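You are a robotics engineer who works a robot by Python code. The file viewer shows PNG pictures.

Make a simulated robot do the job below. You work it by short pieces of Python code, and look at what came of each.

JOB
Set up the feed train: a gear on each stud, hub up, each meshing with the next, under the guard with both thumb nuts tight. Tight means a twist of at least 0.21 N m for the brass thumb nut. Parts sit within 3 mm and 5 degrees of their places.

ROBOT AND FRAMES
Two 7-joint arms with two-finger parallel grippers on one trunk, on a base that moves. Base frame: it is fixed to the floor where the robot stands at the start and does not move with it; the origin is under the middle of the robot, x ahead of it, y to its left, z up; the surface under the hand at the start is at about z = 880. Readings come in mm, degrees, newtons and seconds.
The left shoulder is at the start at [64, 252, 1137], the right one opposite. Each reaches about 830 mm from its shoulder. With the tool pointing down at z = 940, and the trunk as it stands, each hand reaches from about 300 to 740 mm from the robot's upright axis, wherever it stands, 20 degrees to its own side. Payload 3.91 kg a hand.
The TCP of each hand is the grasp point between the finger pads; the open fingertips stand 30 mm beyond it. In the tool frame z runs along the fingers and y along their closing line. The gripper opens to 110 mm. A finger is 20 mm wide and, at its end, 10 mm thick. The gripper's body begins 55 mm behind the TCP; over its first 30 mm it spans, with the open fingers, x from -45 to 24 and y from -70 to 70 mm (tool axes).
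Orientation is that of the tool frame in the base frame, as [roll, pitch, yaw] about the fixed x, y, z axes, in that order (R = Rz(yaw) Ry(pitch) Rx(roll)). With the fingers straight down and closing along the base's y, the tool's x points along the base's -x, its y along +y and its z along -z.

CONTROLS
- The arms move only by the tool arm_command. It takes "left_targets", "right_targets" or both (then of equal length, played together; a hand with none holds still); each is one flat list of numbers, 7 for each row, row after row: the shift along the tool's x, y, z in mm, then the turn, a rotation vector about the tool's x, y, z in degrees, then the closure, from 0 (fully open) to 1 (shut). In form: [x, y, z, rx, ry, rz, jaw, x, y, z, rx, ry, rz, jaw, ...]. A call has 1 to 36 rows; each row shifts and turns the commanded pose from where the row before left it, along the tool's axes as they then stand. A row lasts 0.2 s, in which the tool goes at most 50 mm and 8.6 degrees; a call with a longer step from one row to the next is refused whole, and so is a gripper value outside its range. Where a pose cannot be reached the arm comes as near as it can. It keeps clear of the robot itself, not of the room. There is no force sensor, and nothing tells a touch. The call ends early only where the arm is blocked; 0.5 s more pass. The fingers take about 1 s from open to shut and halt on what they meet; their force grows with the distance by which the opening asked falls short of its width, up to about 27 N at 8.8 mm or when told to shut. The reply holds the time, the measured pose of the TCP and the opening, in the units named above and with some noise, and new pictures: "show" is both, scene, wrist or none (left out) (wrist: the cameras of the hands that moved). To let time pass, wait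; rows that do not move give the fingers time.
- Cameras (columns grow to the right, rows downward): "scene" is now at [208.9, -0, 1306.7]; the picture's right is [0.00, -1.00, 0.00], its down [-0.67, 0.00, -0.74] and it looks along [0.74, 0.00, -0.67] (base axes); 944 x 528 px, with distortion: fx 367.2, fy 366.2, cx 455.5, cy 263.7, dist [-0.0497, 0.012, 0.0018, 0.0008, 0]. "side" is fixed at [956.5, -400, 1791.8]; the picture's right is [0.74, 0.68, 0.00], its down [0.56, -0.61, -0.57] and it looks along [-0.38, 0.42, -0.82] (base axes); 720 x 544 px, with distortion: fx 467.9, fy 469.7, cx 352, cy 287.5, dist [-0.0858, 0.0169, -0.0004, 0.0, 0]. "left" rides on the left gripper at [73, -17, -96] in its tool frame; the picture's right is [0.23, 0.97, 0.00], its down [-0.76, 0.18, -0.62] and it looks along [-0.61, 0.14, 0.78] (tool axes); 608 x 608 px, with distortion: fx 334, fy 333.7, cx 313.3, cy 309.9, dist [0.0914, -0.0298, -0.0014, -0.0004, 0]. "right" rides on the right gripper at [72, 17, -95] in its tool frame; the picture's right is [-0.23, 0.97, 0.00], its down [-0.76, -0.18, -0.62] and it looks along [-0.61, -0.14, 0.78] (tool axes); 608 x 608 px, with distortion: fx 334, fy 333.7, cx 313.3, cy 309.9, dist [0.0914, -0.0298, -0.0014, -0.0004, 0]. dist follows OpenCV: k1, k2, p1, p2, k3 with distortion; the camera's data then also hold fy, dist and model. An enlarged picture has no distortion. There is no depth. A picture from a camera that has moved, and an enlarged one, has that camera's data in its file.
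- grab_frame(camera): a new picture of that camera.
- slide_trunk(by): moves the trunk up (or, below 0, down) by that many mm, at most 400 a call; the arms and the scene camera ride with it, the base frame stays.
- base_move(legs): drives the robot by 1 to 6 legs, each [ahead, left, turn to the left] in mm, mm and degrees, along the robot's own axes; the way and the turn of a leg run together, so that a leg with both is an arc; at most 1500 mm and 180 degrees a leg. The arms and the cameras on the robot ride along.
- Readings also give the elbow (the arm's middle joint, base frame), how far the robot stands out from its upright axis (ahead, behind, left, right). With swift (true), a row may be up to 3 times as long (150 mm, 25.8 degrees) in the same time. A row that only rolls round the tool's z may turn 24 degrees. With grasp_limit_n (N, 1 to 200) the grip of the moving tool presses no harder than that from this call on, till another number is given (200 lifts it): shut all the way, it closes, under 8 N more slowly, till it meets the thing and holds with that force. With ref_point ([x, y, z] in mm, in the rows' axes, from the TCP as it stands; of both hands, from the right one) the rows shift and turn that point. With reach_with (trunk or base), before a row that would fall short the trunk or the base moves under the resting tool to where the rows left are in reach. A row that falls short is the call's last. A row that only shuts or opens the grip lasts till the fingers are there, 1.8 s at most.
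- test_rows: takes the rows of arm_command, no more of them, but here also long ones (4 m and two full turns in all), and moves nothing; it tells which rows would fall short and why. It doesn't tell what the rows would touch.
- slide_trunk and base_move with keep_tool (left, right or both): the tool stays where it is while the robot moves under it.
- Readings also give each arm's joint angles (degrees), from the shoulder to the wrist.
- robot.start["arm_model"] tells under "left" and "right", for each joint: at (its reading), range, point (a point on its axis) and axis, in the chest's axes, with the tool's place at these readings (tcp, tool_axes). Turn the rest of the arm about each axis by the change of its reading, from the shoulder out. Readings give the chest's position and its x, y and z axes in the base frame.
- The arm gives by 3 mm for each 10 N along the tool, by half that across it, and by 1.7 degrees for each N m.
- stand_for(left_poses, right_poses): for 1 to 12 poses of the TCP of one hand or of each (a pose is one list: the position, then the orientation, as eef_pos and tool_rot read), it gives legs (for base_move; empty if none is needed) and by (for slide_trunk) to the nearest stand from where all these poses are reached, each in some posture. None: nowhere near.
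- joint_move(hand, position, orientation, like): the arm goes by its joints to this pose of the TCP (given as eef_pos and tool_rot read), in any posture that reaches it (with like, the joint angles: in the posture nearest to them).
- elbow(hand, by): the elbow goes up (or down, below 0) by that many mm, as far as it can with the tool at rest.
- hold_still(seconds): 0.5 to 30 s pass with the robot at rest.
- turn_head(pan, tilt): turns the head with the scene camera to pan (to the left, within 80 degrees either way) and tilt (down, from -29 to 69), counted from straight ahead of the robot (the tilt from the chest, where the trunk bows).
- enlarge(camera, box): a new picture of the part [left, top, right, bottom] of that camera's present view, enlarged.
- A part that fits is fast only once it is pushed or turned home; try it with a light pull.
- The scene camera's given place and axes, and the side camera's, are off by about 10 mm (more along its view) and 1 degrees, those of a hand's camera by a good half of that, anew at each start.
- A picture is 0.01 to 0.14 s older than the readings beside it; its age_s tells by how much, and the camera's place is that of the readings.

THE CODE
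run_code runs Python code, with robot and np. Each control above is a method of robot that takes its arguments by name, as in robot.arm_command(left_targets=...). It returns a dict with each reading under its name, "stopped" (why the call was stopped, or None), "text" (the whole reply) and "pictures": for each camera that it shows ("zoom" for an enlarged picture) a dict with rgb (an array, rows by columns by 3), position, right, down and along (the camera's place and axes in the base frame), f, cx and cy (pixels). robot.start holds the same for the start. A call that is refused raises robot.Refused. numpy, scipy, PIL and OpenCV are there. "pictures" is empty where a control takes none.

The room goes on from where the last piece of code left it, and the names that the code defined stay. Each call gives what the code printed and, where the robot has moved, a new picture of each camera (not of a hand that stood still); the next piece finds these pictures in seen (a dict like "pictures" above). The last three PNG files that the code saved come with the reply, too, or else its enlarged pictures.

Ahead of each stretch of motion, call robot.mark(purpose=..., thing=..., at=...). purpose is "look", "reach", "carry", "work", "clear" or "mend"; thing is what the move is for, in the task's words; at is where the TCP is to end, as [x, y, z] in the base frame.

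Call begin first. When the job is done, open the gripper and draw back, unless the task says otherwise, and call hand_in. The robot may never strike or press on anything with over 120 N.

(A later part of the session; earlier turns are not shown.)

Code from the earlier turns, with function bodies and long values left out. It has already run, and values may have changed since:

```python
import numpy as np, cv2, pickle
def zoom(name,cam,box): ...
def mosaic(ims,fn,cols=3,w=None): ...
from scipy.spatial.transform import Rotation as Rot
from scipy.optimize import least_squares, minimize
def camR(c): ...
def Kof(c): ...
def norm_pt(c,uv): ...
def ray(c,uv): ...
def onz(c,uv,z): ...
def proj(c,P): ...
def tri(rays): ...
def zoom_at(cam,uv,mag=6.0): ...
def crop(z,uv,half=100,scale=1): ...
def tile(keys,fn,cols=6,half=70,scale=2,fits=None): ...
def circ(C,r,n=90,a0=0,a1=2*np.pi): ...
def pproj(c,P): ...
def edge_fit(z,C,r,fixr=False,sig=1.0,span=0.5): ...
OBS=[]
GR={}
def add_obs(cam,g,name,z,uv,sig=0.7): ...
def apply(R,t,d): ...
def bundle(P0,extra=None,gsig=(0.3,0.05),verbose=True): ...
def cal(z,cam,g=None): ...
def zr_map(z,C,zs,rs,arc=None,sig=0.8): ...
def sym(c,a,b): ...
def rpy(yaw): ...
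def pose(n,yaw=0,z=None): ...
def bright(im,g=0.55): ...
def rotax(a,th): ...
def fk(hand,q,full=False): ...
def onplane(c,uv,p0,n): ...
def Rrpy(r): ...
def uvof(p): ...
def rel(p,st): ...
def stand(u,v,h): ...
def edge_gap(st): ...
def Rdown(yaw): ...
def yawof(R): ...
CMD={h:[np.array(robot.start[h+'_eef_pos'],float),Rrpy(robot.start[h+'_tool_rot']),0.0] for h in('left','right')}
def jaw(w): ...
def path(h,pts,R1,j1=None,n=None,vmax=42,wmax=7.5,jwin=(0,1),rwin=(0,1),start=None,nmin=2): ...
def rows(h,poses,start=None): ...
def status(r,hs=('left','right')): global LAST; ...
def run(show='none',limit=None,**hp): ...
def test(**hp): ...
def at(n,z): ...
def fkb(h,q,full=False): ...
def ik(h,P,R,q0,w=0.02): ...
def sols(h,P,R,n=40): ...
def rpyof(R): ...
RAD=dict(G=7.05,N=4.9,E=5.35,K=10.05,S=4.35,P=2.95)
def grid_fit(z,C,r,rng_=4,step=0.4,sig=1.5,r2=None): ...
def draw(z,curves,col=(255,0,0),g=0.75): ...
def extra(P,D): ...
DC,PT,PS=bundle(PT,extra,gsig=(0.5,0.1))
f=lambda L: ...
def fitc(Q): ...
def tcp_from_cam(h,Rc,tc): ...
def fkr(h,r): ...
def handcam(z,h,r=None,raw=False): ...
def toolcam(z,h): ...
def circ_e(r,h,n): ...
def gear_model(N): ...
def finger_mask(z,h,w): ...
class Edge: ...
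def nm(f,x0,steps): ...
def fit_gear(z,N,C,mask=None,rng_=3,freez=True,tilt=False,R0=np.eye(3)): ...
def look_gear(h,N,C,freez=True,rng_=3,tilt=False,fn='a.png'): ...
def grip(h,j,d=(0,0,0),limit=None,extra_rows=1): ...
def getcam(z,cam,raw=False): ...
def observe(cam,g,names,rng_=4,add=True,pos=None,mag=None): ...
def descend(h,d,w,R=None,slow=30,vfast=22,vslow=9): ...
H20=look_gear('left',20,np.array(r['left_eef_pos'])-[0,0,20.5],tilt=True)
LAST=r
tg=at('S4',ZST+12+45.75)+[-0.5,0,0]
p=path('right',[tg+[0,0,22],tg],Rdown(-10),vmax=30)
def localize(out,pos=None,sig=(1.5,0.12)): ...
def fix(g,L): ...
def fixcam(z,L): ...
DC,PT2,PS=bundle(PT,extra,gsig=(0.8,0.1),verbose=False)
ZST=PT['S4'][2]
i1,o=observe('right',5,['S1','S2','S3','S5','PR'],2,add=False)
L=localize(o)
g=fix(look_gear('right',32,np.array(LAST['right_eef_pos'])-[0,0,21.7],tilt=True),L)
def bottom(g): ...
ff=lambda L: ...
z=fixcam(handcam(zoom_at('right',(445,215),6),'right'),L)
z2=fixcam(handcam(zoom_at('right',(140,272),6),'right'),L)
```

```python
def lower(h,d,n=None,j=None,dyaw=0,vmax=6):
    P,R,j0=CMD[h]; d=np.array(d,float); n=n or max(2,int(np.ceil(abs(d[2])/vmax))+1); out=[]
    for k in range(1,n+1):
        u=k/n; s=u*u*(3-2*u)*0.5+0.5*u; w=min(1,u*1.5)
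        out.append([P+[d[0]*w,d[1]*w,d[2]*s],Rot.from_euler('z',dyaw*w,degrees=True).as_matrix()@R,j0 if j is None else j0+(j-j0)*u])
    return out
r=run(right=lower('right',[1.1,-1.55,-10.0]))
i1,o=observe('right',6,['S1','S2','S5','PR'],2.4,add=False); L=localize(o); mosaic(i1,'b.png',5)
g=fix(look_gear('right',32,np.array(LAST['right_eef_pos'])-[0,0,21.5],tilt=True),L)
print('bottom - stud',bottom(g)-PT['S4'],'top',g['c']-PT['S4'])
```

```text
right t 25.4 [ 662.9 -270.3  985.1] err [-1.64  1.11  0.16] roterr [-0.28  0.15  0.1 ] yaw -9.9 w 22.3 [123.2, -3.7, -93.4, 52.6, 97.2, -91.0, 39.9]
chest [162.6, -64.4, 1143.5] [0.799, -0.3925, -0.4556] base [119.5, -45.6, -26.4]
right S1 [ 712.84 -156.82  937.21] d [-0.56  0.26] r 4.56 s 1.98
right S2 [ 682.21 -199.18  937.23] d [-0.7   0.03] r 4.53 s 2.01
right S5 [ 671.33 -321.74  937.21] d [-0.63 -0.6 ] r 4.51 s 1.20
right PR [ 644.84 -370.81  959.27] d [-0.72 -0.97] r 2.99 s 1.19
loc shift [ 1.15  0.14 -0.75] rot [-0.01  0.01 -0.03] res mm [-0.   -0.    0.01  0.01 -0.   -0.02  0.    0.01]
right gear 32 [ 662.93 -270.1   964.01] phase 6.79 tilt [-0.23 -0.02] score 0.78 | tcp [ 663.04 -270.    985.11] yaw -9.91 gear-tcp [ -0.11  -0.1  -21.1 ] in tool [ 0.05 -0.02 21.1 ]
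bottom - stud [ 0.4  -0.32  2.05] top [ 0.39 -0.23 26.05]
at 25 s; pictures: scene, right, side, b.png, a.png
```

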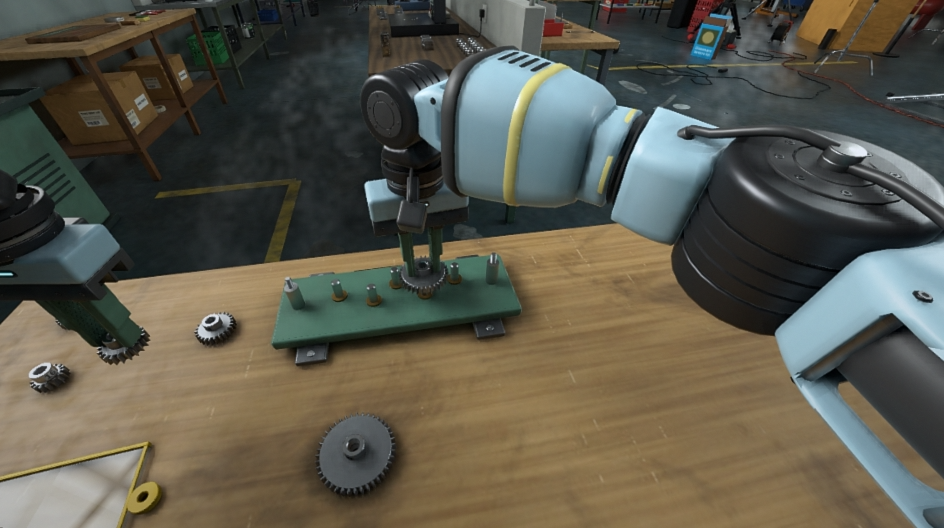

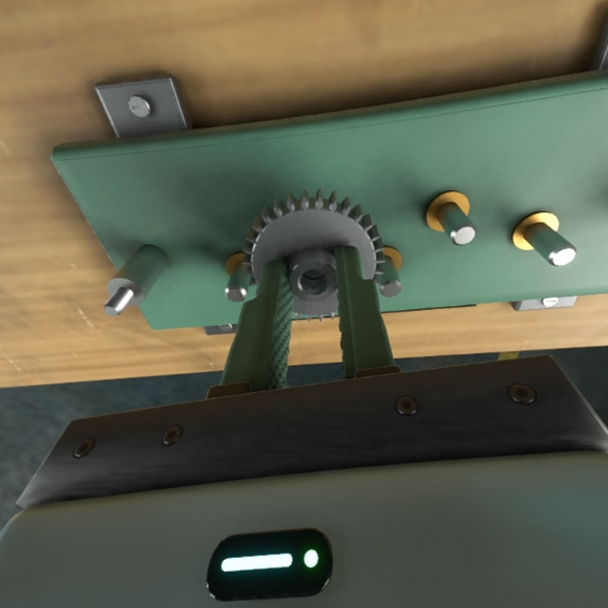

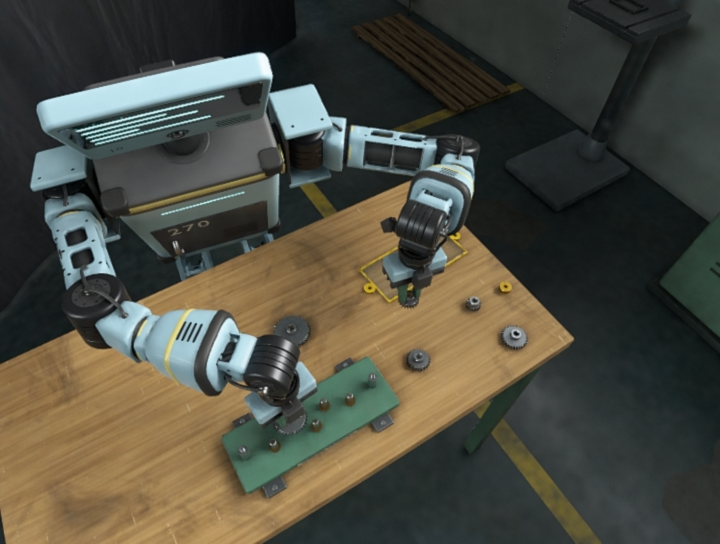

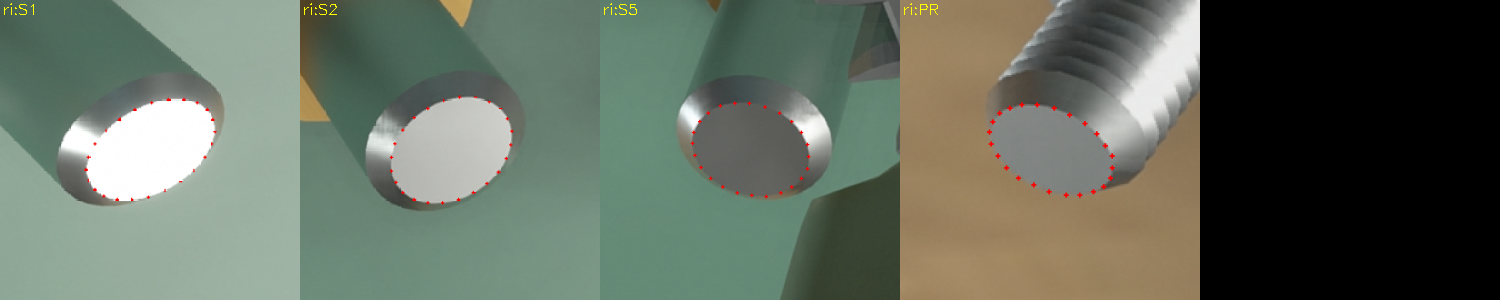

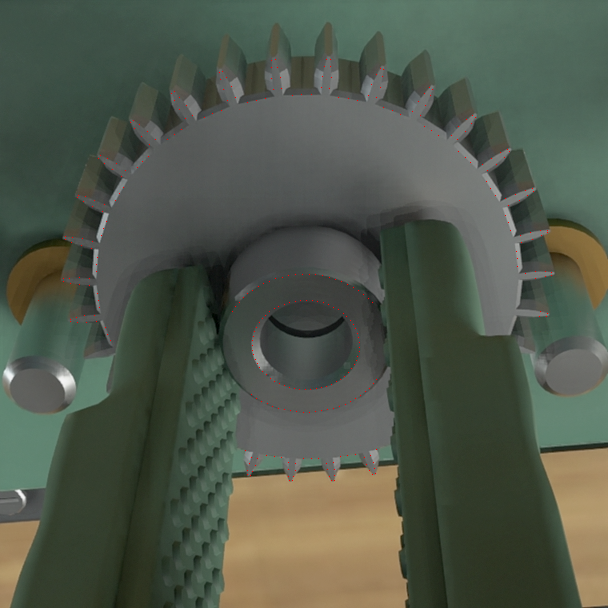

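```python
r=run(right=lower('right',[-0.5,0.3,-11.0],vmax=4))
def check(h,N,stud,feats,zt=21.3,tilt=True,rng_=2.4):
    i1,o=observe(h,99,feats,rng_,add=False); L=localize(o); mosaic(i1,'b.png',5)
    g=fix(look_gear(h,N,np.array(LAST[h+'_eef_pos'])-[0,0,zt],tilt=tilt),L); g['L']=L
    print('bottom - stud',bottom(g)-PT[stud],'top',g['c']-PT[stud],'above seat %.2f'%(g['c'][2]-(ZST-4)),'phase %.2f'%g['ph'])
    return g
g=check('right',32,'S4',['S1','S2','PR'])
```

```text
right t 26.5 [ 662.1 -270.2  974.3] err [-1.94  0.91  0.36] roterr [-0.26  0.25  0.1 ] yaw -9.9 w 22.3 [122.2, -3.5, -93.7, 53.2, 96.5, -90.2, 40.2]
chest [162.6, -64.3, 1143.5] [0.799, -0.3926, -0.4556] base [119.5, -45.6, -26.4]
right S1 [ 712.15 -157.44  937.21] d [-1.25 -0.37] r 4.53 s 1.98
right S2 [ 681.65 -199.65  937.23] d [-1.26 -0.43] r 4.52 s 2.07
right PR [ 644.38 -370.59  959.27] d [-1.18 -0.75] r 2.98 s 1.18
loc shift [ 1.32  0.47 -0.22] rot [ 0.01 -0.   -0.03] res mm [-0.    0.    0.01  0.    0.   -0.  ]
right gear 32 [ 662.11 -270.31  953.23] phase 6.78 tilt [-0.2   0.12] score 0.78 | tcp [ 662.26 -270.22  974.3 ] yaw -9.91 gear-tcp [ -0.15  -0.09 -21.07] in tool [ 0.05 -0.02 21.07]
bottom - stud [-0.26 -0.18 -8.18] top [-0.21 -0.1  15.82] above seat 19.82 phase 6.76
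at 26 s; pictures: scene, right, side, b.png, a.png
```

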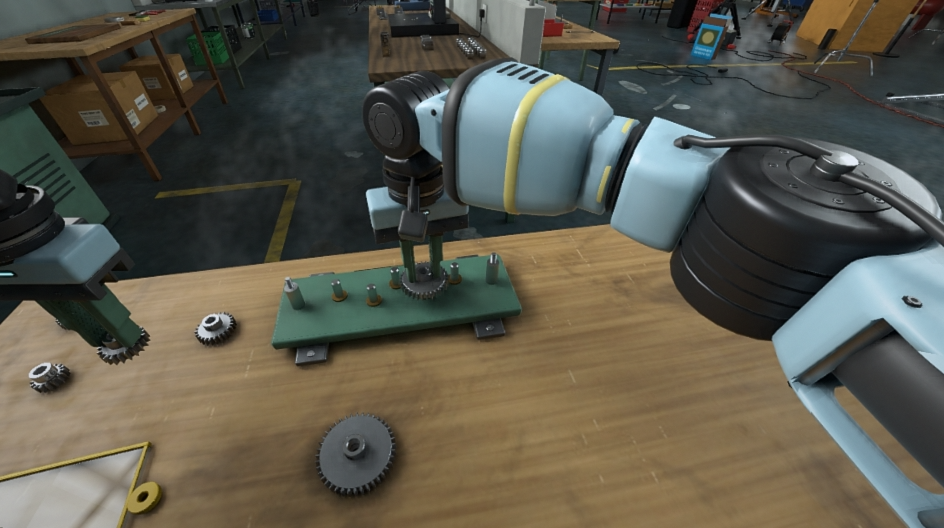

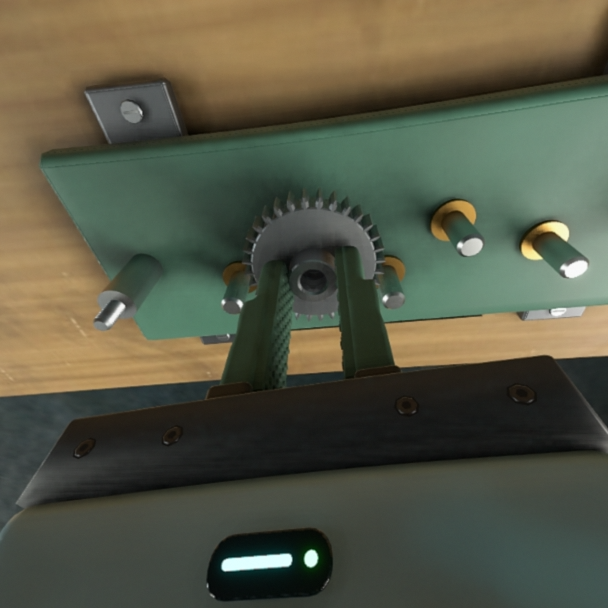

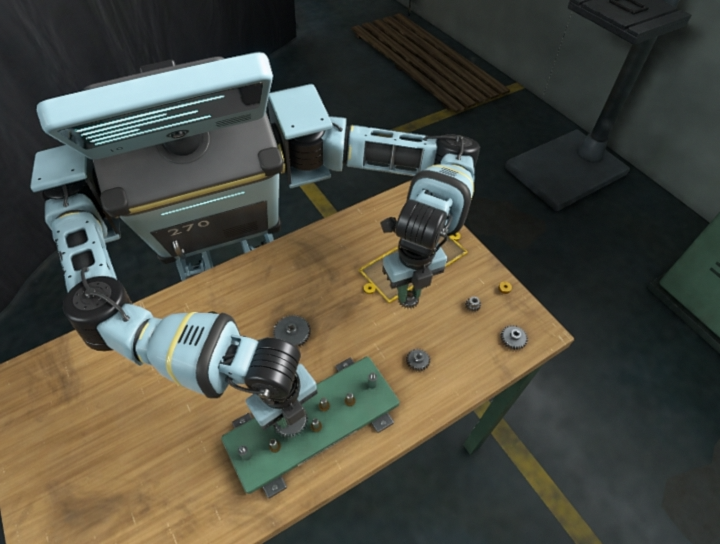

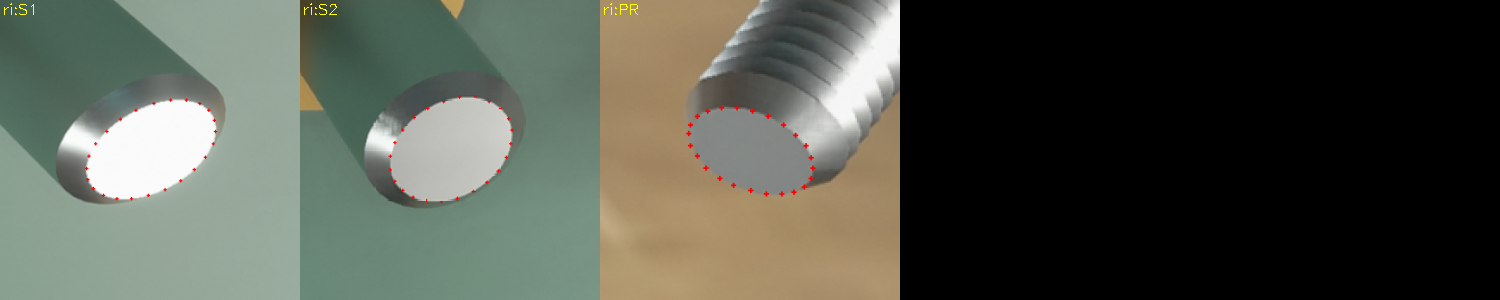

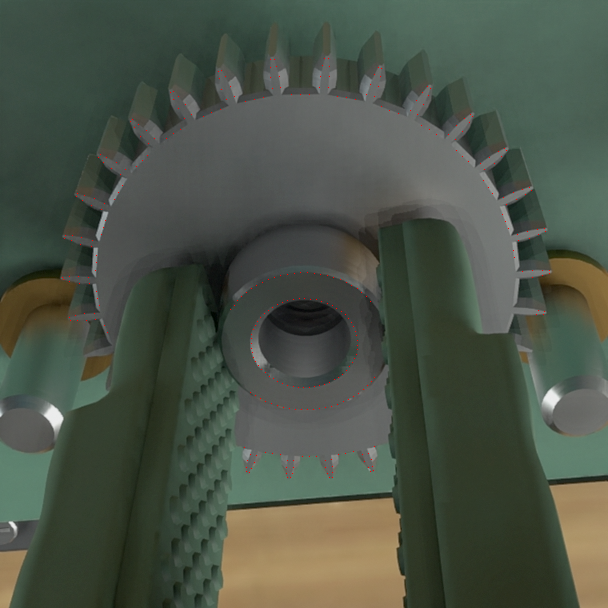

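```python
r=run(right=lower('right',[0.2,0.1,-21.0],vmax=6))
g=check('right',32,'S4',['S1','S2','PR'],rng_=3)
```

```text
right t 27.7 [ 663.6 -269.1  955.2] err [-0.64  1.91  2.26] roterr [-0.2   0.03  0.1 ] yaw -9.9 w 22.3 [120.3, -3.4, -94.1, 53.4, 95.1, -88.6, 40.3]
chest [162.0, -64.2, 1143.7] [0.7993, -0.3927, -0.4549] base [119.5, -45.6, -26.4]
right S1 [ 713.69 -156.34  937.21] d [0.29 0.73] r 4.55 s 1.52
right S2 [ 683.04 -198.67  937.23] d [0.13 0.55] r 4.53 s 2.29
right PR [ 645.55 -369.84  959.27] d [-0.01 -0.  ] r 2.97 s 1.23
loc shift [ 0.23 -0.35 -0.38] rot [-0.    0.03  0.02] res mm [-0.01 -0.01  0.01  0.   -0.    0.  ]
right gear 32 [ 663.46 -269.29  933.85] phase 6.97 tilt [-0.15 -0.13] score 0.79 | tcp [ 663.5  -269.2   955.05] yaw -9.93 gear-tcp [ -0.05  -0.09 -21.2 ] in tool [ 0.01 -0.03 21.2 ]
bottom - stud [  0.04  -0.05 -27.72] top [-0.01  0.01 -3.72] above seat 0.28 phase 6.96
at 28 s; pictures: scene, right, side, b.png, a.png
```

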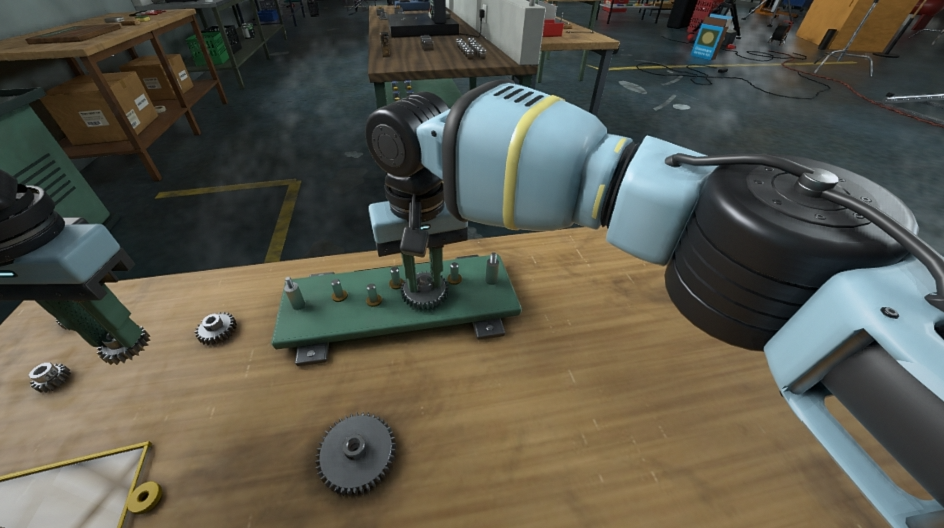

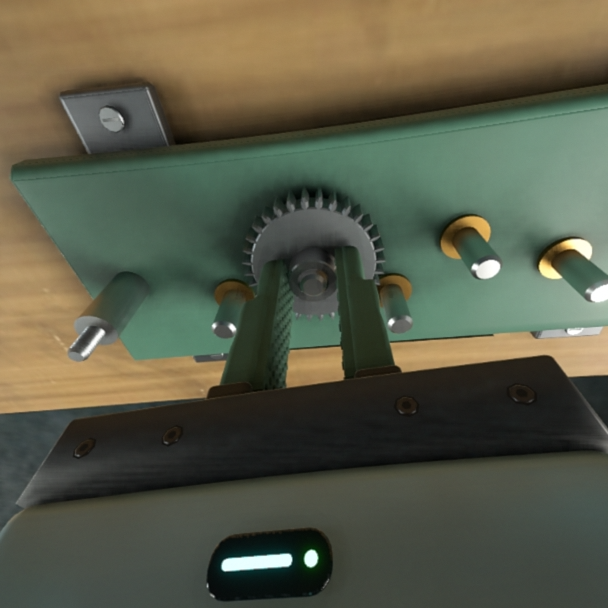

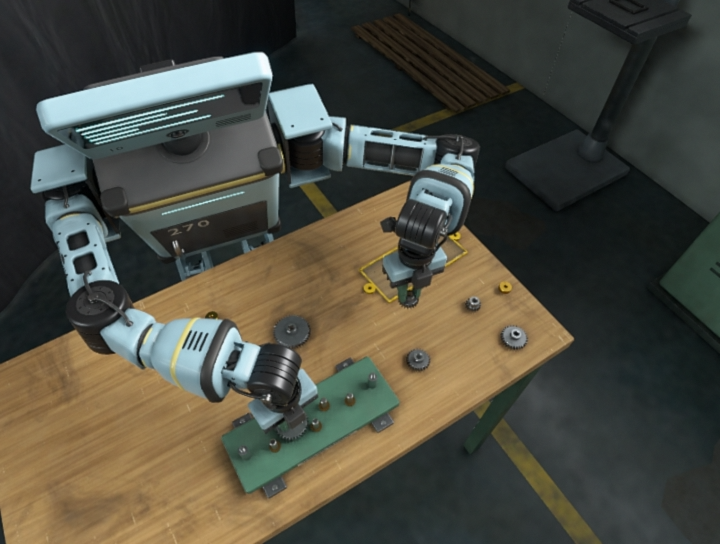

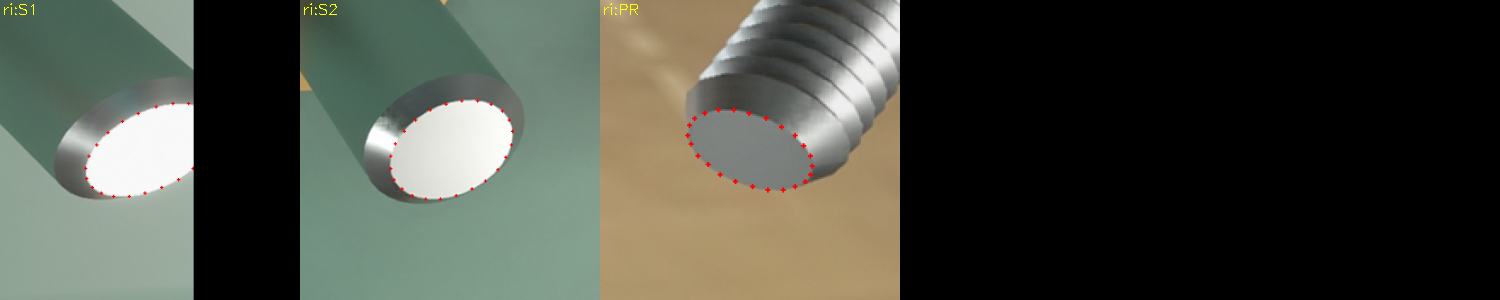

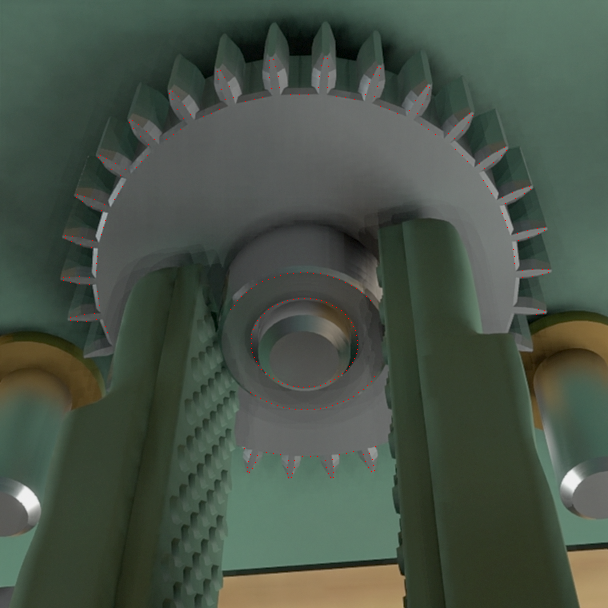

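```python
PH={'S4':g['ph']}
P,R,_=CMD['right']
rel_=[[P+[0,0,0.8],R,jaw(33)],[P+[0,0,0.8],R,jaw(33)]]
st_=[P+[0,0,0.8],R,jaw(33)]
p=path('right',[P+[0,0,65],at('NR',1010),at('NR',962)],Rdown(-20),jaw(52),start=st_,jwin=(0.2,0.8),rwin=(0.1,0.9),vmax=40); print(len(p))
test(right=rel_+p+[[at('NR',914),Rdown(-20),0.6]])
robot.mark(purpose='clear',thing='gear 32',at=[float(x) for x in at('NR',962)])
r=run(right=rel_+p)
```

```text
14
every row is in reach
right t 31.8 [ 338.8 -223.9  961.6] err [-2.27 -0.01 -0.4 ] roterr [ 0.19 -0.07  0.2 ] yaw -19.8 w 51.6 [126.5, 22.9, -94.7, 138.3, 95.4, -82.5, 108.2]
chest [159.2, -63.6, 1146.4] [0.8014, -0.3937, -0.4503] base [119.5, -45.6, -26.4]
at 32 s; pictures: scene, right, side
```

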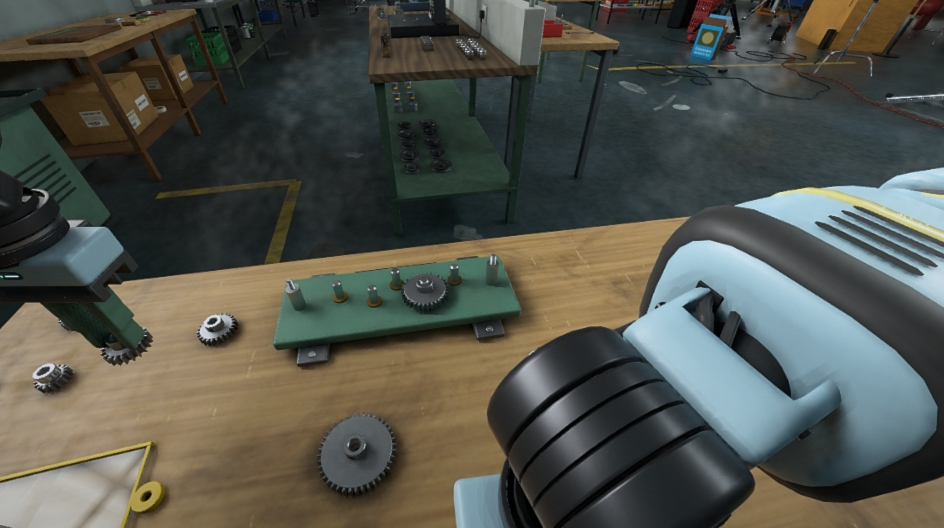

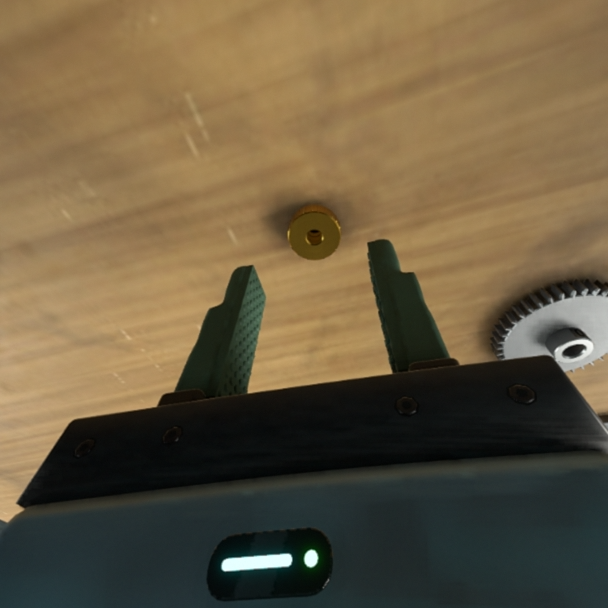

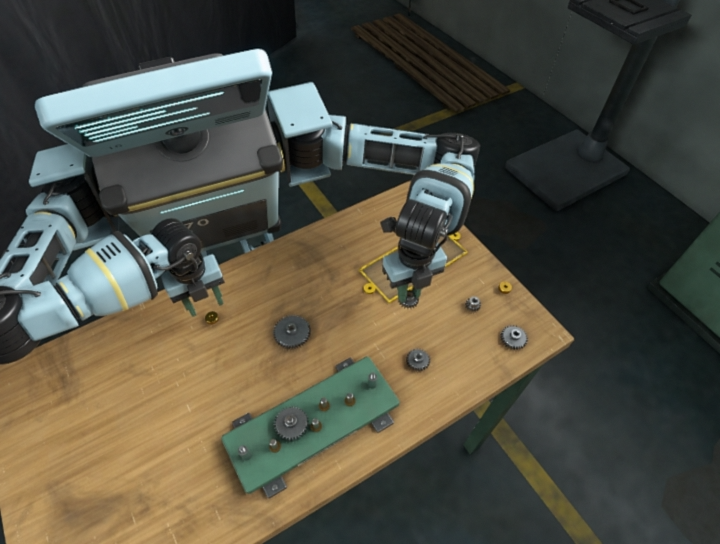

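```python
TEETH={'S1':24,'S2':28,'S3':16,'S4':32,'S5':20}
def see_gear(cam,N,C,rng_=1.6,freez=False):
    base=cal(robot.grab_frame(camera=cam)['pictures'][cam],cam); z=cal(zoom_at(cam,proj(base,np.array(C)-[0,0,8])[0],6),cam)
    c,p,tl,s,im=fit_gear(z,N,C,None,rng_,freez); print(cam,N,c,'d',c-C,'phase %.2f score %.2f'%(p,s))
    return c,p,crop({'rgb':im},pproj(z,c-[0,0,10])[0],int(z['f']/((c-z['position'])@z['along'])*(N+12)))
def meshphase(a,pa,b):
    th=np.degrees(np.arctan2(*(PT[b]-PT[a])[1::-1])); return (th+180+(-TEETH[a]*(pa-th)-180)/TEETH[b])%(360/TEETH[b])
def wrap(x,p): return (x+p/2)%p-p/2
a1=see_gear('side',32,at('S4',ZST-4)); a2=see_gear('scene',32,at('S4',ZST-4),2.4); mosaic([a1[2],a2[2]],'a.png',2)
PH['S4']=(a1[1]+a2[1])/2
need=meshphase('S4',PH['S4'],'S5'); off=H20['ph']-yawof(H20['R'])
y0=-24; yaw=y0+wrap(need-off-y0,18); print(need,off,yaw)
tg=at('S5',ZST+11+45)+[0.8,-1.5,0.5]
p=path('left',[tg+[0,12,27],tg],Rdown(yaw),vmax=40,rwin=(0,0.8)); print(len(p)); test(left=p+[[tg-[0,0,42],Rdown(yaw),1]])
```

```text
side 32 [ 663.64 -269.83  933.2 ] d [-0.02 -0.09  0.  ] phase 6.99 score 0.83
scene 32 [ 663.25 -269.76  933.2 ] d [-0.41 -0.03  0.  ] phase 6.94 score 0.89
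3.692747595727937 8.11622144552867 -22.423473849800732
14
every row is in reach
at 32 s; pictures: scene, side, a.png
```

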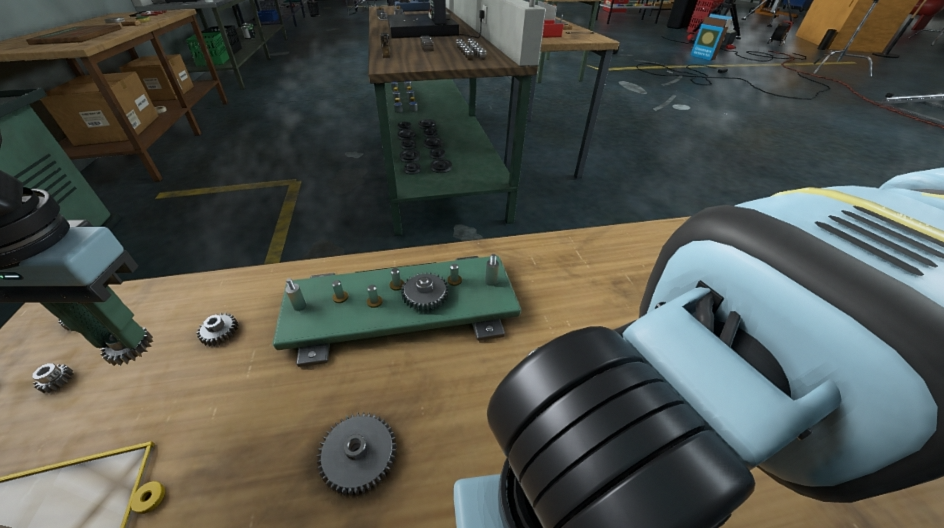

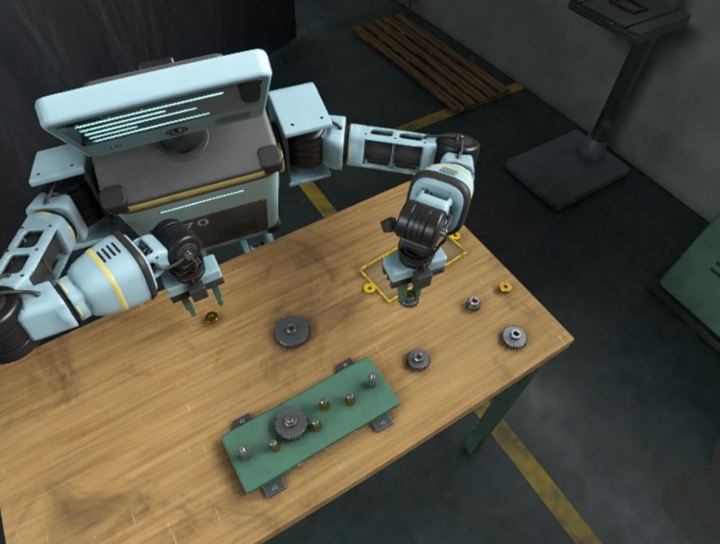

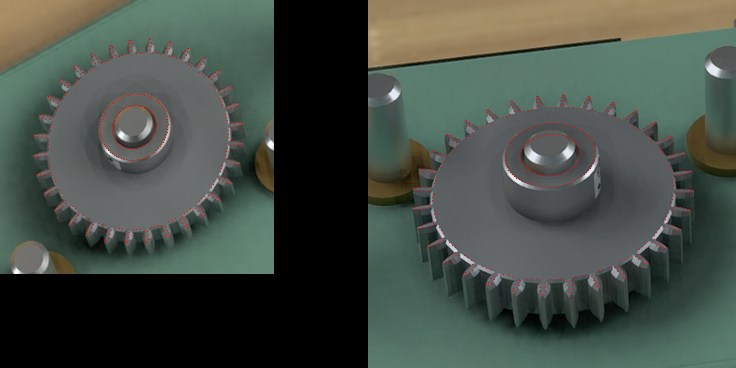

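```python
robot.mark(purpose='carry',thing='gear 20',at=[float(x) for x in at('S5',ZST+17)])
r=run(left=p)
i1,o=observe('left',7,['S1','S2','S3','S4','PR'],4); mosaic(i1,'b.png',5)
```

```text
left t 34.9 [ 671.1 -321.6  993.7] err [-1.66  1.04  0.  ] roterr [-0.17 -0.15 -0.28] yaw -22.7 w 22.2 [118.4, -3.1, -80.1, 46.2, 84.0, -97.8, 52.5]
chest [161.4, -63.8, 1141.4] [0.7986, -0.3923, -0.4564] base [119.5, -45.6, -26.4]
left S1 [ 707.07 -153.24  937.21] d [-6.32  3.83] r -0.00 s 1.97
Traceback (most recent call last):
  File "code43", line 4, in <module>
    i1,o=observe('left',7,['S1','S2','S3','S4','PR'],4); mosaic(i1,'b.png',5)
         ~~~~~~~^^^^^^^^^^^^^^^^^^^^^^^^^^^^^^^^^^^^^^^
  File "code30", line 14, in observe
    c=cv2.resize(crop({'rgb':im},pproj(z,C2)[0],h),(300,300),interpolation=cv2.INTER_AREA); cv2.putText(c,cam[:2]+':'+n,(2,14),0,0.5,(255,255,0),1); ims.append(c)
cv2.error: OpenCV(4.12.0) /io/opencv/modules/imgproc/src/resize.cpp:4208: error: (-215:Assertion failed) !ssize.empty() in function 'resize'
at 35 s; pictures: scene, left, side, 262_zoom.png
```

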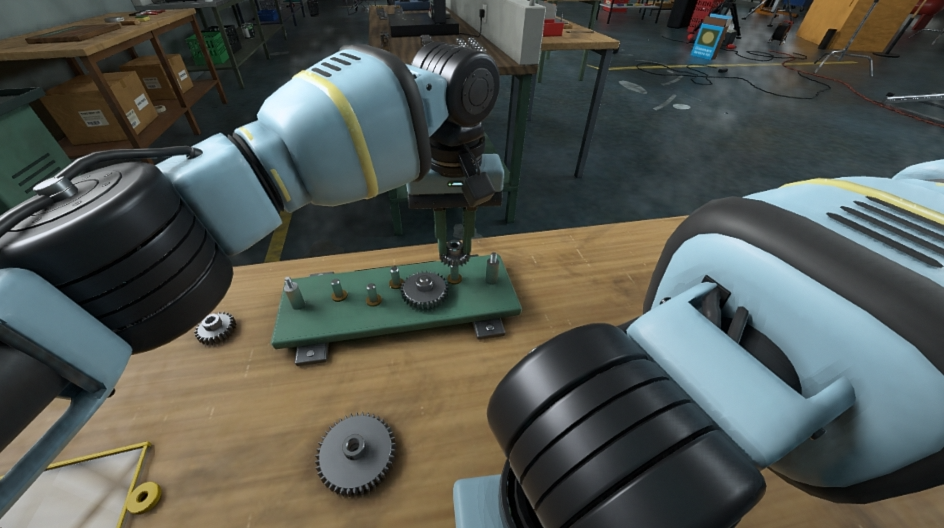

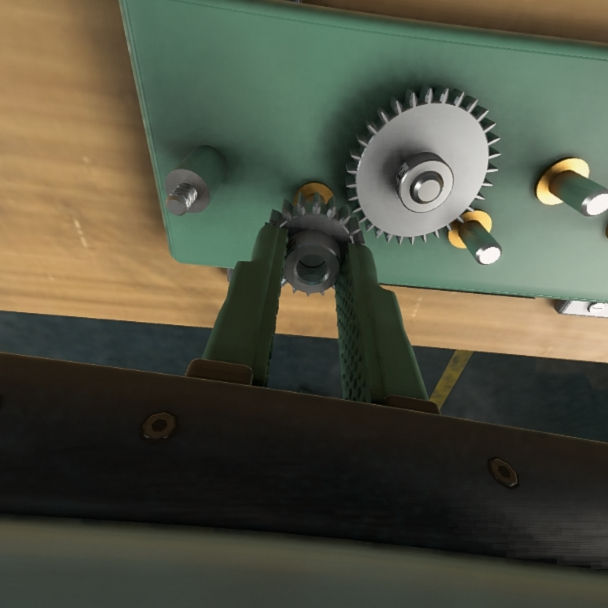

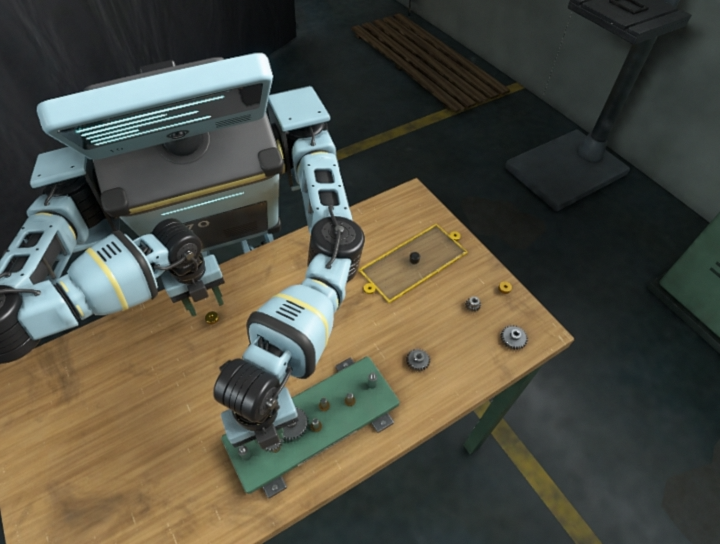

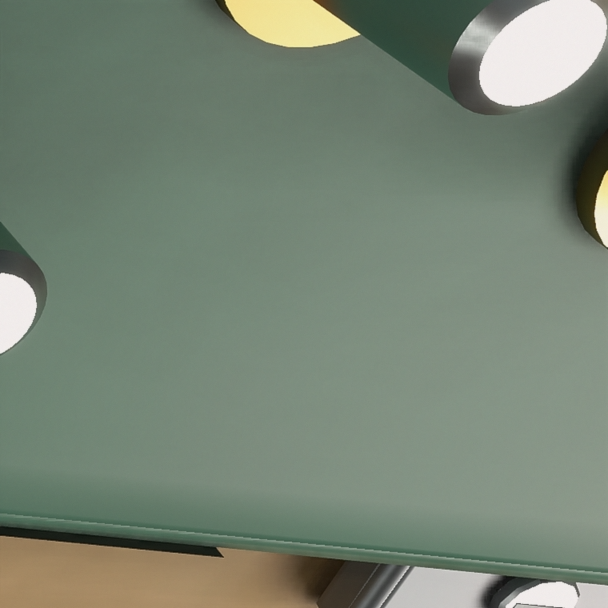

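```python
OBS[:]=[o for o in OBS if o[1]!=7]; GR.pop(('left',7),None)
i1,o=observe('left',7,['S2','S3','S4','PR'],3.2); mosaic(i1,'c.png',5)
```

```text
left S2 [ 682.02 -199.36  937.23] d [-0.89 -0.15] r 4.52 s 1.82
left S3 [ 700.   -239.51  937.22] d [-0.93 -0.08] r 4.52 s 2.23
left S4 [ 662.74 -269.81  937.2 ] d [-0.92 -0.08] r 4.50 s 2.04
left PR [ 644.58 -369.56  959.27] d [-0.99  0.28] r 2.95 s 0.94
at 35 s; pictures: c.png
```

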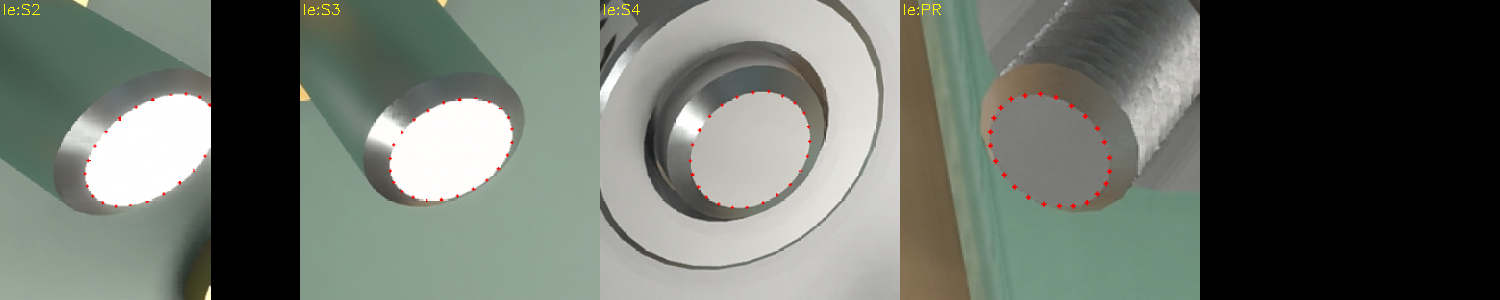

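```python
DC,PT2,PS=bundle(PT,extra,gsig=(0.8,0.1),verbose=False); PT.update(PT2); ZST=PT['S4'][2]; print(DC)
g=check('left',20,'S5',['S2','S3','S4','PR'],21.0)
gn=fix(look_gear('left',32,at('S4',ZST-4),fn='c.png'),g['L']); print(gn['c']-at('S4',ZST-4),gn['ph'])
need=meshphase('S4',gn['ph'],'S5'); dy=wrap(need-g['ph'],18); d=PT['S5']-(bottom(g)+g['c'])/2; d[2]=ZST+2-bottom(g)[2]; print(d,dy)
assert np.abs(d[:2]).max()<4 and abs(dy)<2
r=run(left=lower('left',d,dyaw=dy))
g=check('left',20,'S5',['S3','S4','PR'],21.0); print('phase error',wrap(need-g['ph'],18))
```

```text
{'scene': array([ 8.22, -1.08, 15.44, -0.12,  0.13, -0.03]), 'side': array([-4.42, -0.28, -9.36, -0.38,  0.46,  0.26]), 'left': array([ 0.94, -0.06,  8.51,  0.49,  0.24,  0.12]), 'right': array([  0.66,  -2.73, -13.8 ,   0.43,   0.21,   0.65])}
left S2 [ 682.18 -199.38  937.17] d [-0.54 -0.12] r 4.52 s 1.90
left S3 [ 700.14 -239.53  937.16] d [-0.59 -0.05] r 4.52 s 2.23
left S4 [ 662.88 -269.82  937.13] d [-0.57 -0.03] r 4.50 s 2.00
left PR [ 644.68 -369.61  959.19] d [-0.6   0.21] r 2.95 s 0.90
loc shift [ 0.5  -0.01  0.29] rot [-0.01  0.01  0.03] res mm [ 0.   -0.   -0.02 -0.01  0.02  0.01 -0.    0.01]
left gear 20 [ 671.31 -321.78  973.33] phase 3.40 tilt [-0.01 -0.51] score 0.74 | tcp [ 671.01 -321.35  993.81] yaw -22.64 gear-tcp [  0.3   -0.43 -20.48] in tool [-0.39 -0.26 20.48]
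bottom - stud [ 0.28 -0.66 12.48] top [ 0.07 -0.65 36.47] above seat 40.49 phase 3.42
left gear 32 [ 662.86 -270.    933.44] phase 6.97 tilt [0 0] score 1.46 | tcp [ 671.01 -321.35  993.81] yaw -22.64 gear-tcp [ -8.15  51.35 -60.37] in tool [27.43 44.34 60.25]
[-0.13 -0.27  0.58] 6.991237188782929
[ -0.18   0.66 -10.49] 0.16152858447215834
left t 35.8 [ 671.5 -320.   984. ] err [-1.08  1.98  0.79] roterr [-0.08 -0.19  0.16] yaw -22.1 w 22.2 [117.4, -2.4, -80.3, 47.5, 83.5, -97.2, 53.5]
chest [161.3, -63.8, 1141.4] [0.7986, -0.3923, -0.4564] base [119.5, -45.6, -26.4]
left S3 [ 700.54 -239.78  937.16] d [-0.19 -0.3 ] r 4.52 s 2.12
left S4 [ 663.33 -270.13  937.13] d [-0.12 -0.34] r 4.50 s 2.09
left PR [ 645.25 -369.85  959.19] d [-0.03 -0.03] r 2.95 s 0.89
loc shift [-0.01  0.31  0.35] rot [-0.02  0.05 -0.02] res mm [-0.03 -0.    0.04  0.   -0.01  0.  ]
left gear 20 [ 671.79 -320.38  963.63] phase 3.98 tilt [ 0.09 -0.55] score 0.74 | tcp [ 671.45 -319.96  984.18] yaw -22.04 gear-tcp [  0.34  -0.43 -20.55] in tool [-0.42 -0.27 20.55]
bottom - stud [0.25 1.03 2.82] top [ 0.02  0.99 26.82] above seat 30.83 phase 3.94
phase error -0.3514935424414922
at 36 s; pictures: scene, left, side, c.png, b.png, a.png
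```

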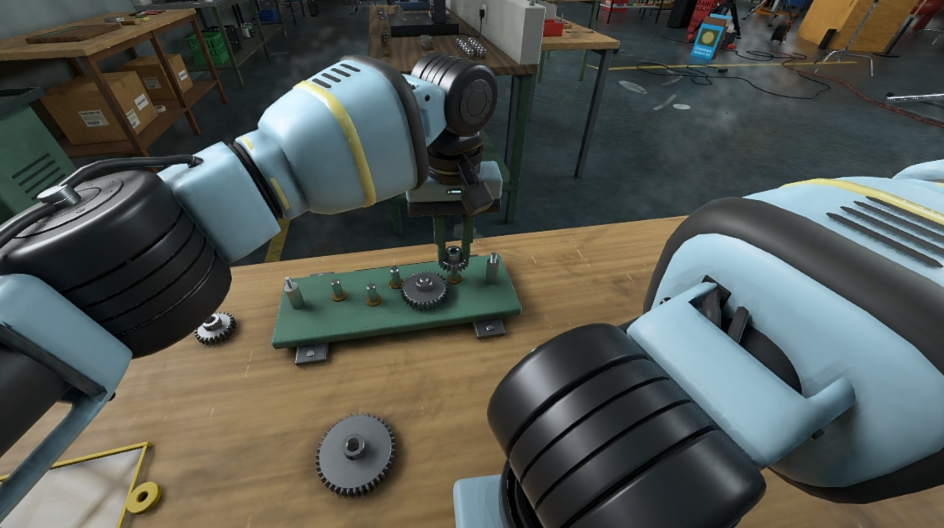

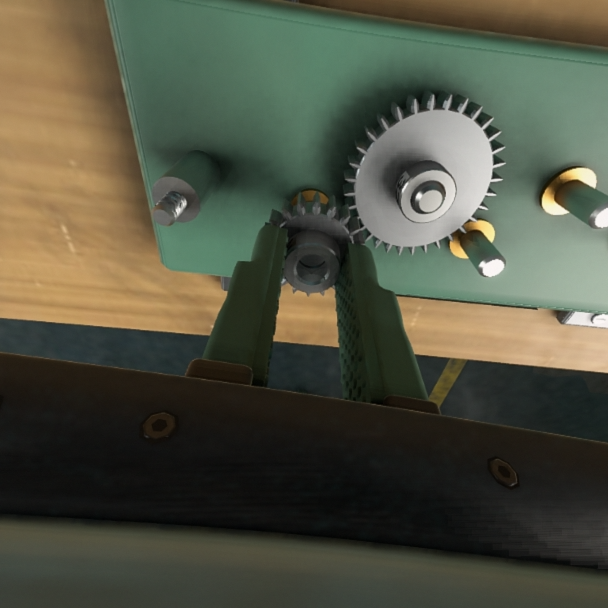

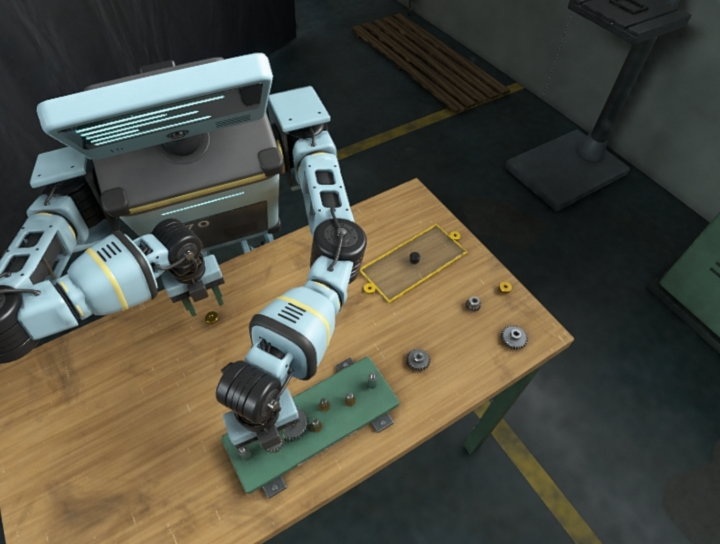

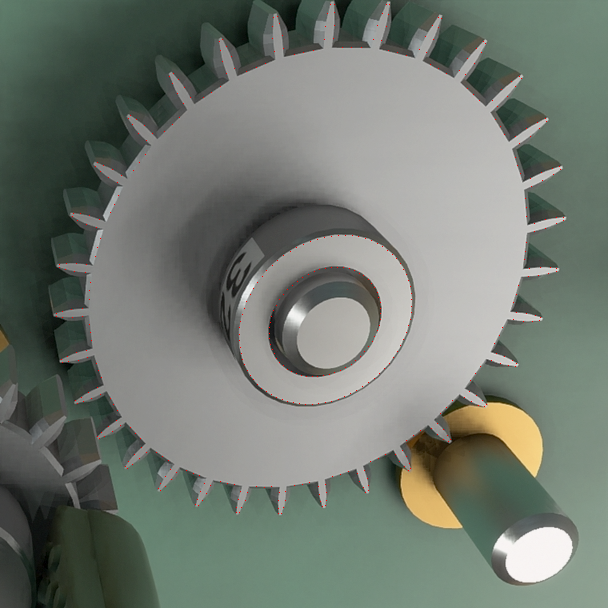

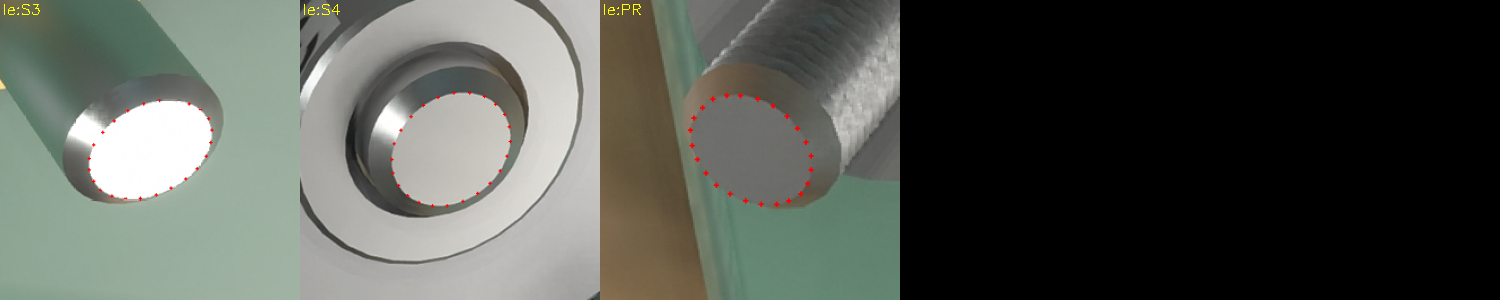

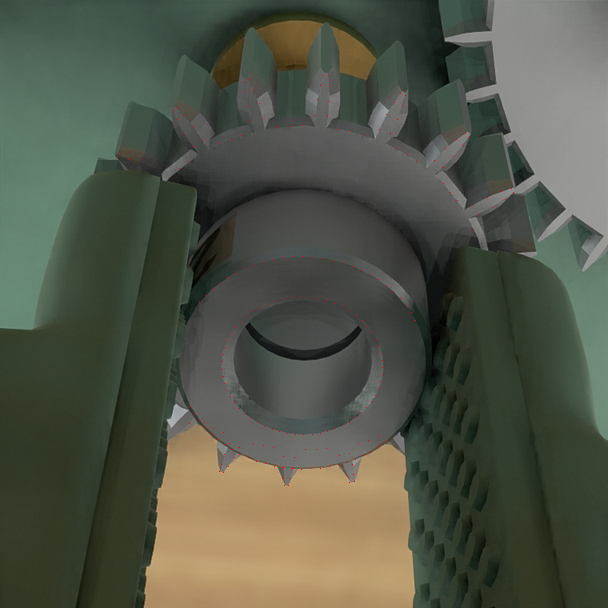

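```python
r=run(left=lower('left',[0,-0.8,-1.5],n=1,dyaw=-0.2)+[[CMD['left'][0]+[0,-0.8,-z_],Rot.from_euler('z',-0.2,degrees=True).as_matrix()@CMD['left'][1],1.0] for z_ in (4,7.5,12,16.5,20,22.5)])
g=check('left',20,'S5',['S3','S4','PR'],21.0); print('phase error',wrap(need-g['ph'],18))
```

```text
left t 37.6 [ 670.9 -321.2  962.7] err [-1.68  1.58  1.99] roterr [-0.35 -0.07  0.56] yaw -21.9 w 22.2 [115.2, -2.1, -80.6, 48.2, 82.3, -95.4, 53.8]
chest [161.1, -64.0, 1141.4] [0.7987, -0.3923, -0.4562] base [119.5, -45.6, -26.4]
left S3 [ 700.57 -240.17  937.16] d [-0.16 -0.69] r 4.54 s 1.93
left S4 [ 663.27 -270.64  937.13] d [-0.18 -0.85] r 4.51 s 2.35
left PR [ 645.23 -370.63  959.19] d [-0.05 -0.81] r 2.96 s 1.06
loc shift [0.16 0.91 0.02] rot [-0.02  0.06 -0.05] res mm [-0.04 -0.01  0.05  0.01 -0.01 -0.  ]
left gear 20 [ 671.2  -321.82  942.21] phase 4.37 tilt [-0.01  0.49] score 0.66 | tcp [ 670.81 -321.27  962.77] yaw -22.02 gear-tcp [  0.4   -0.54 -20.56] in tool [-0.49 -0.27 20.56]
bottom - stud [ -0.62   0.13 -18.93] top [-0.41  0.14  5.07] above seat 9.08 phase 4.29
phase error -0.7060407298215505
at 38 s; pictures: scene, left, side, b.png, a.png
```

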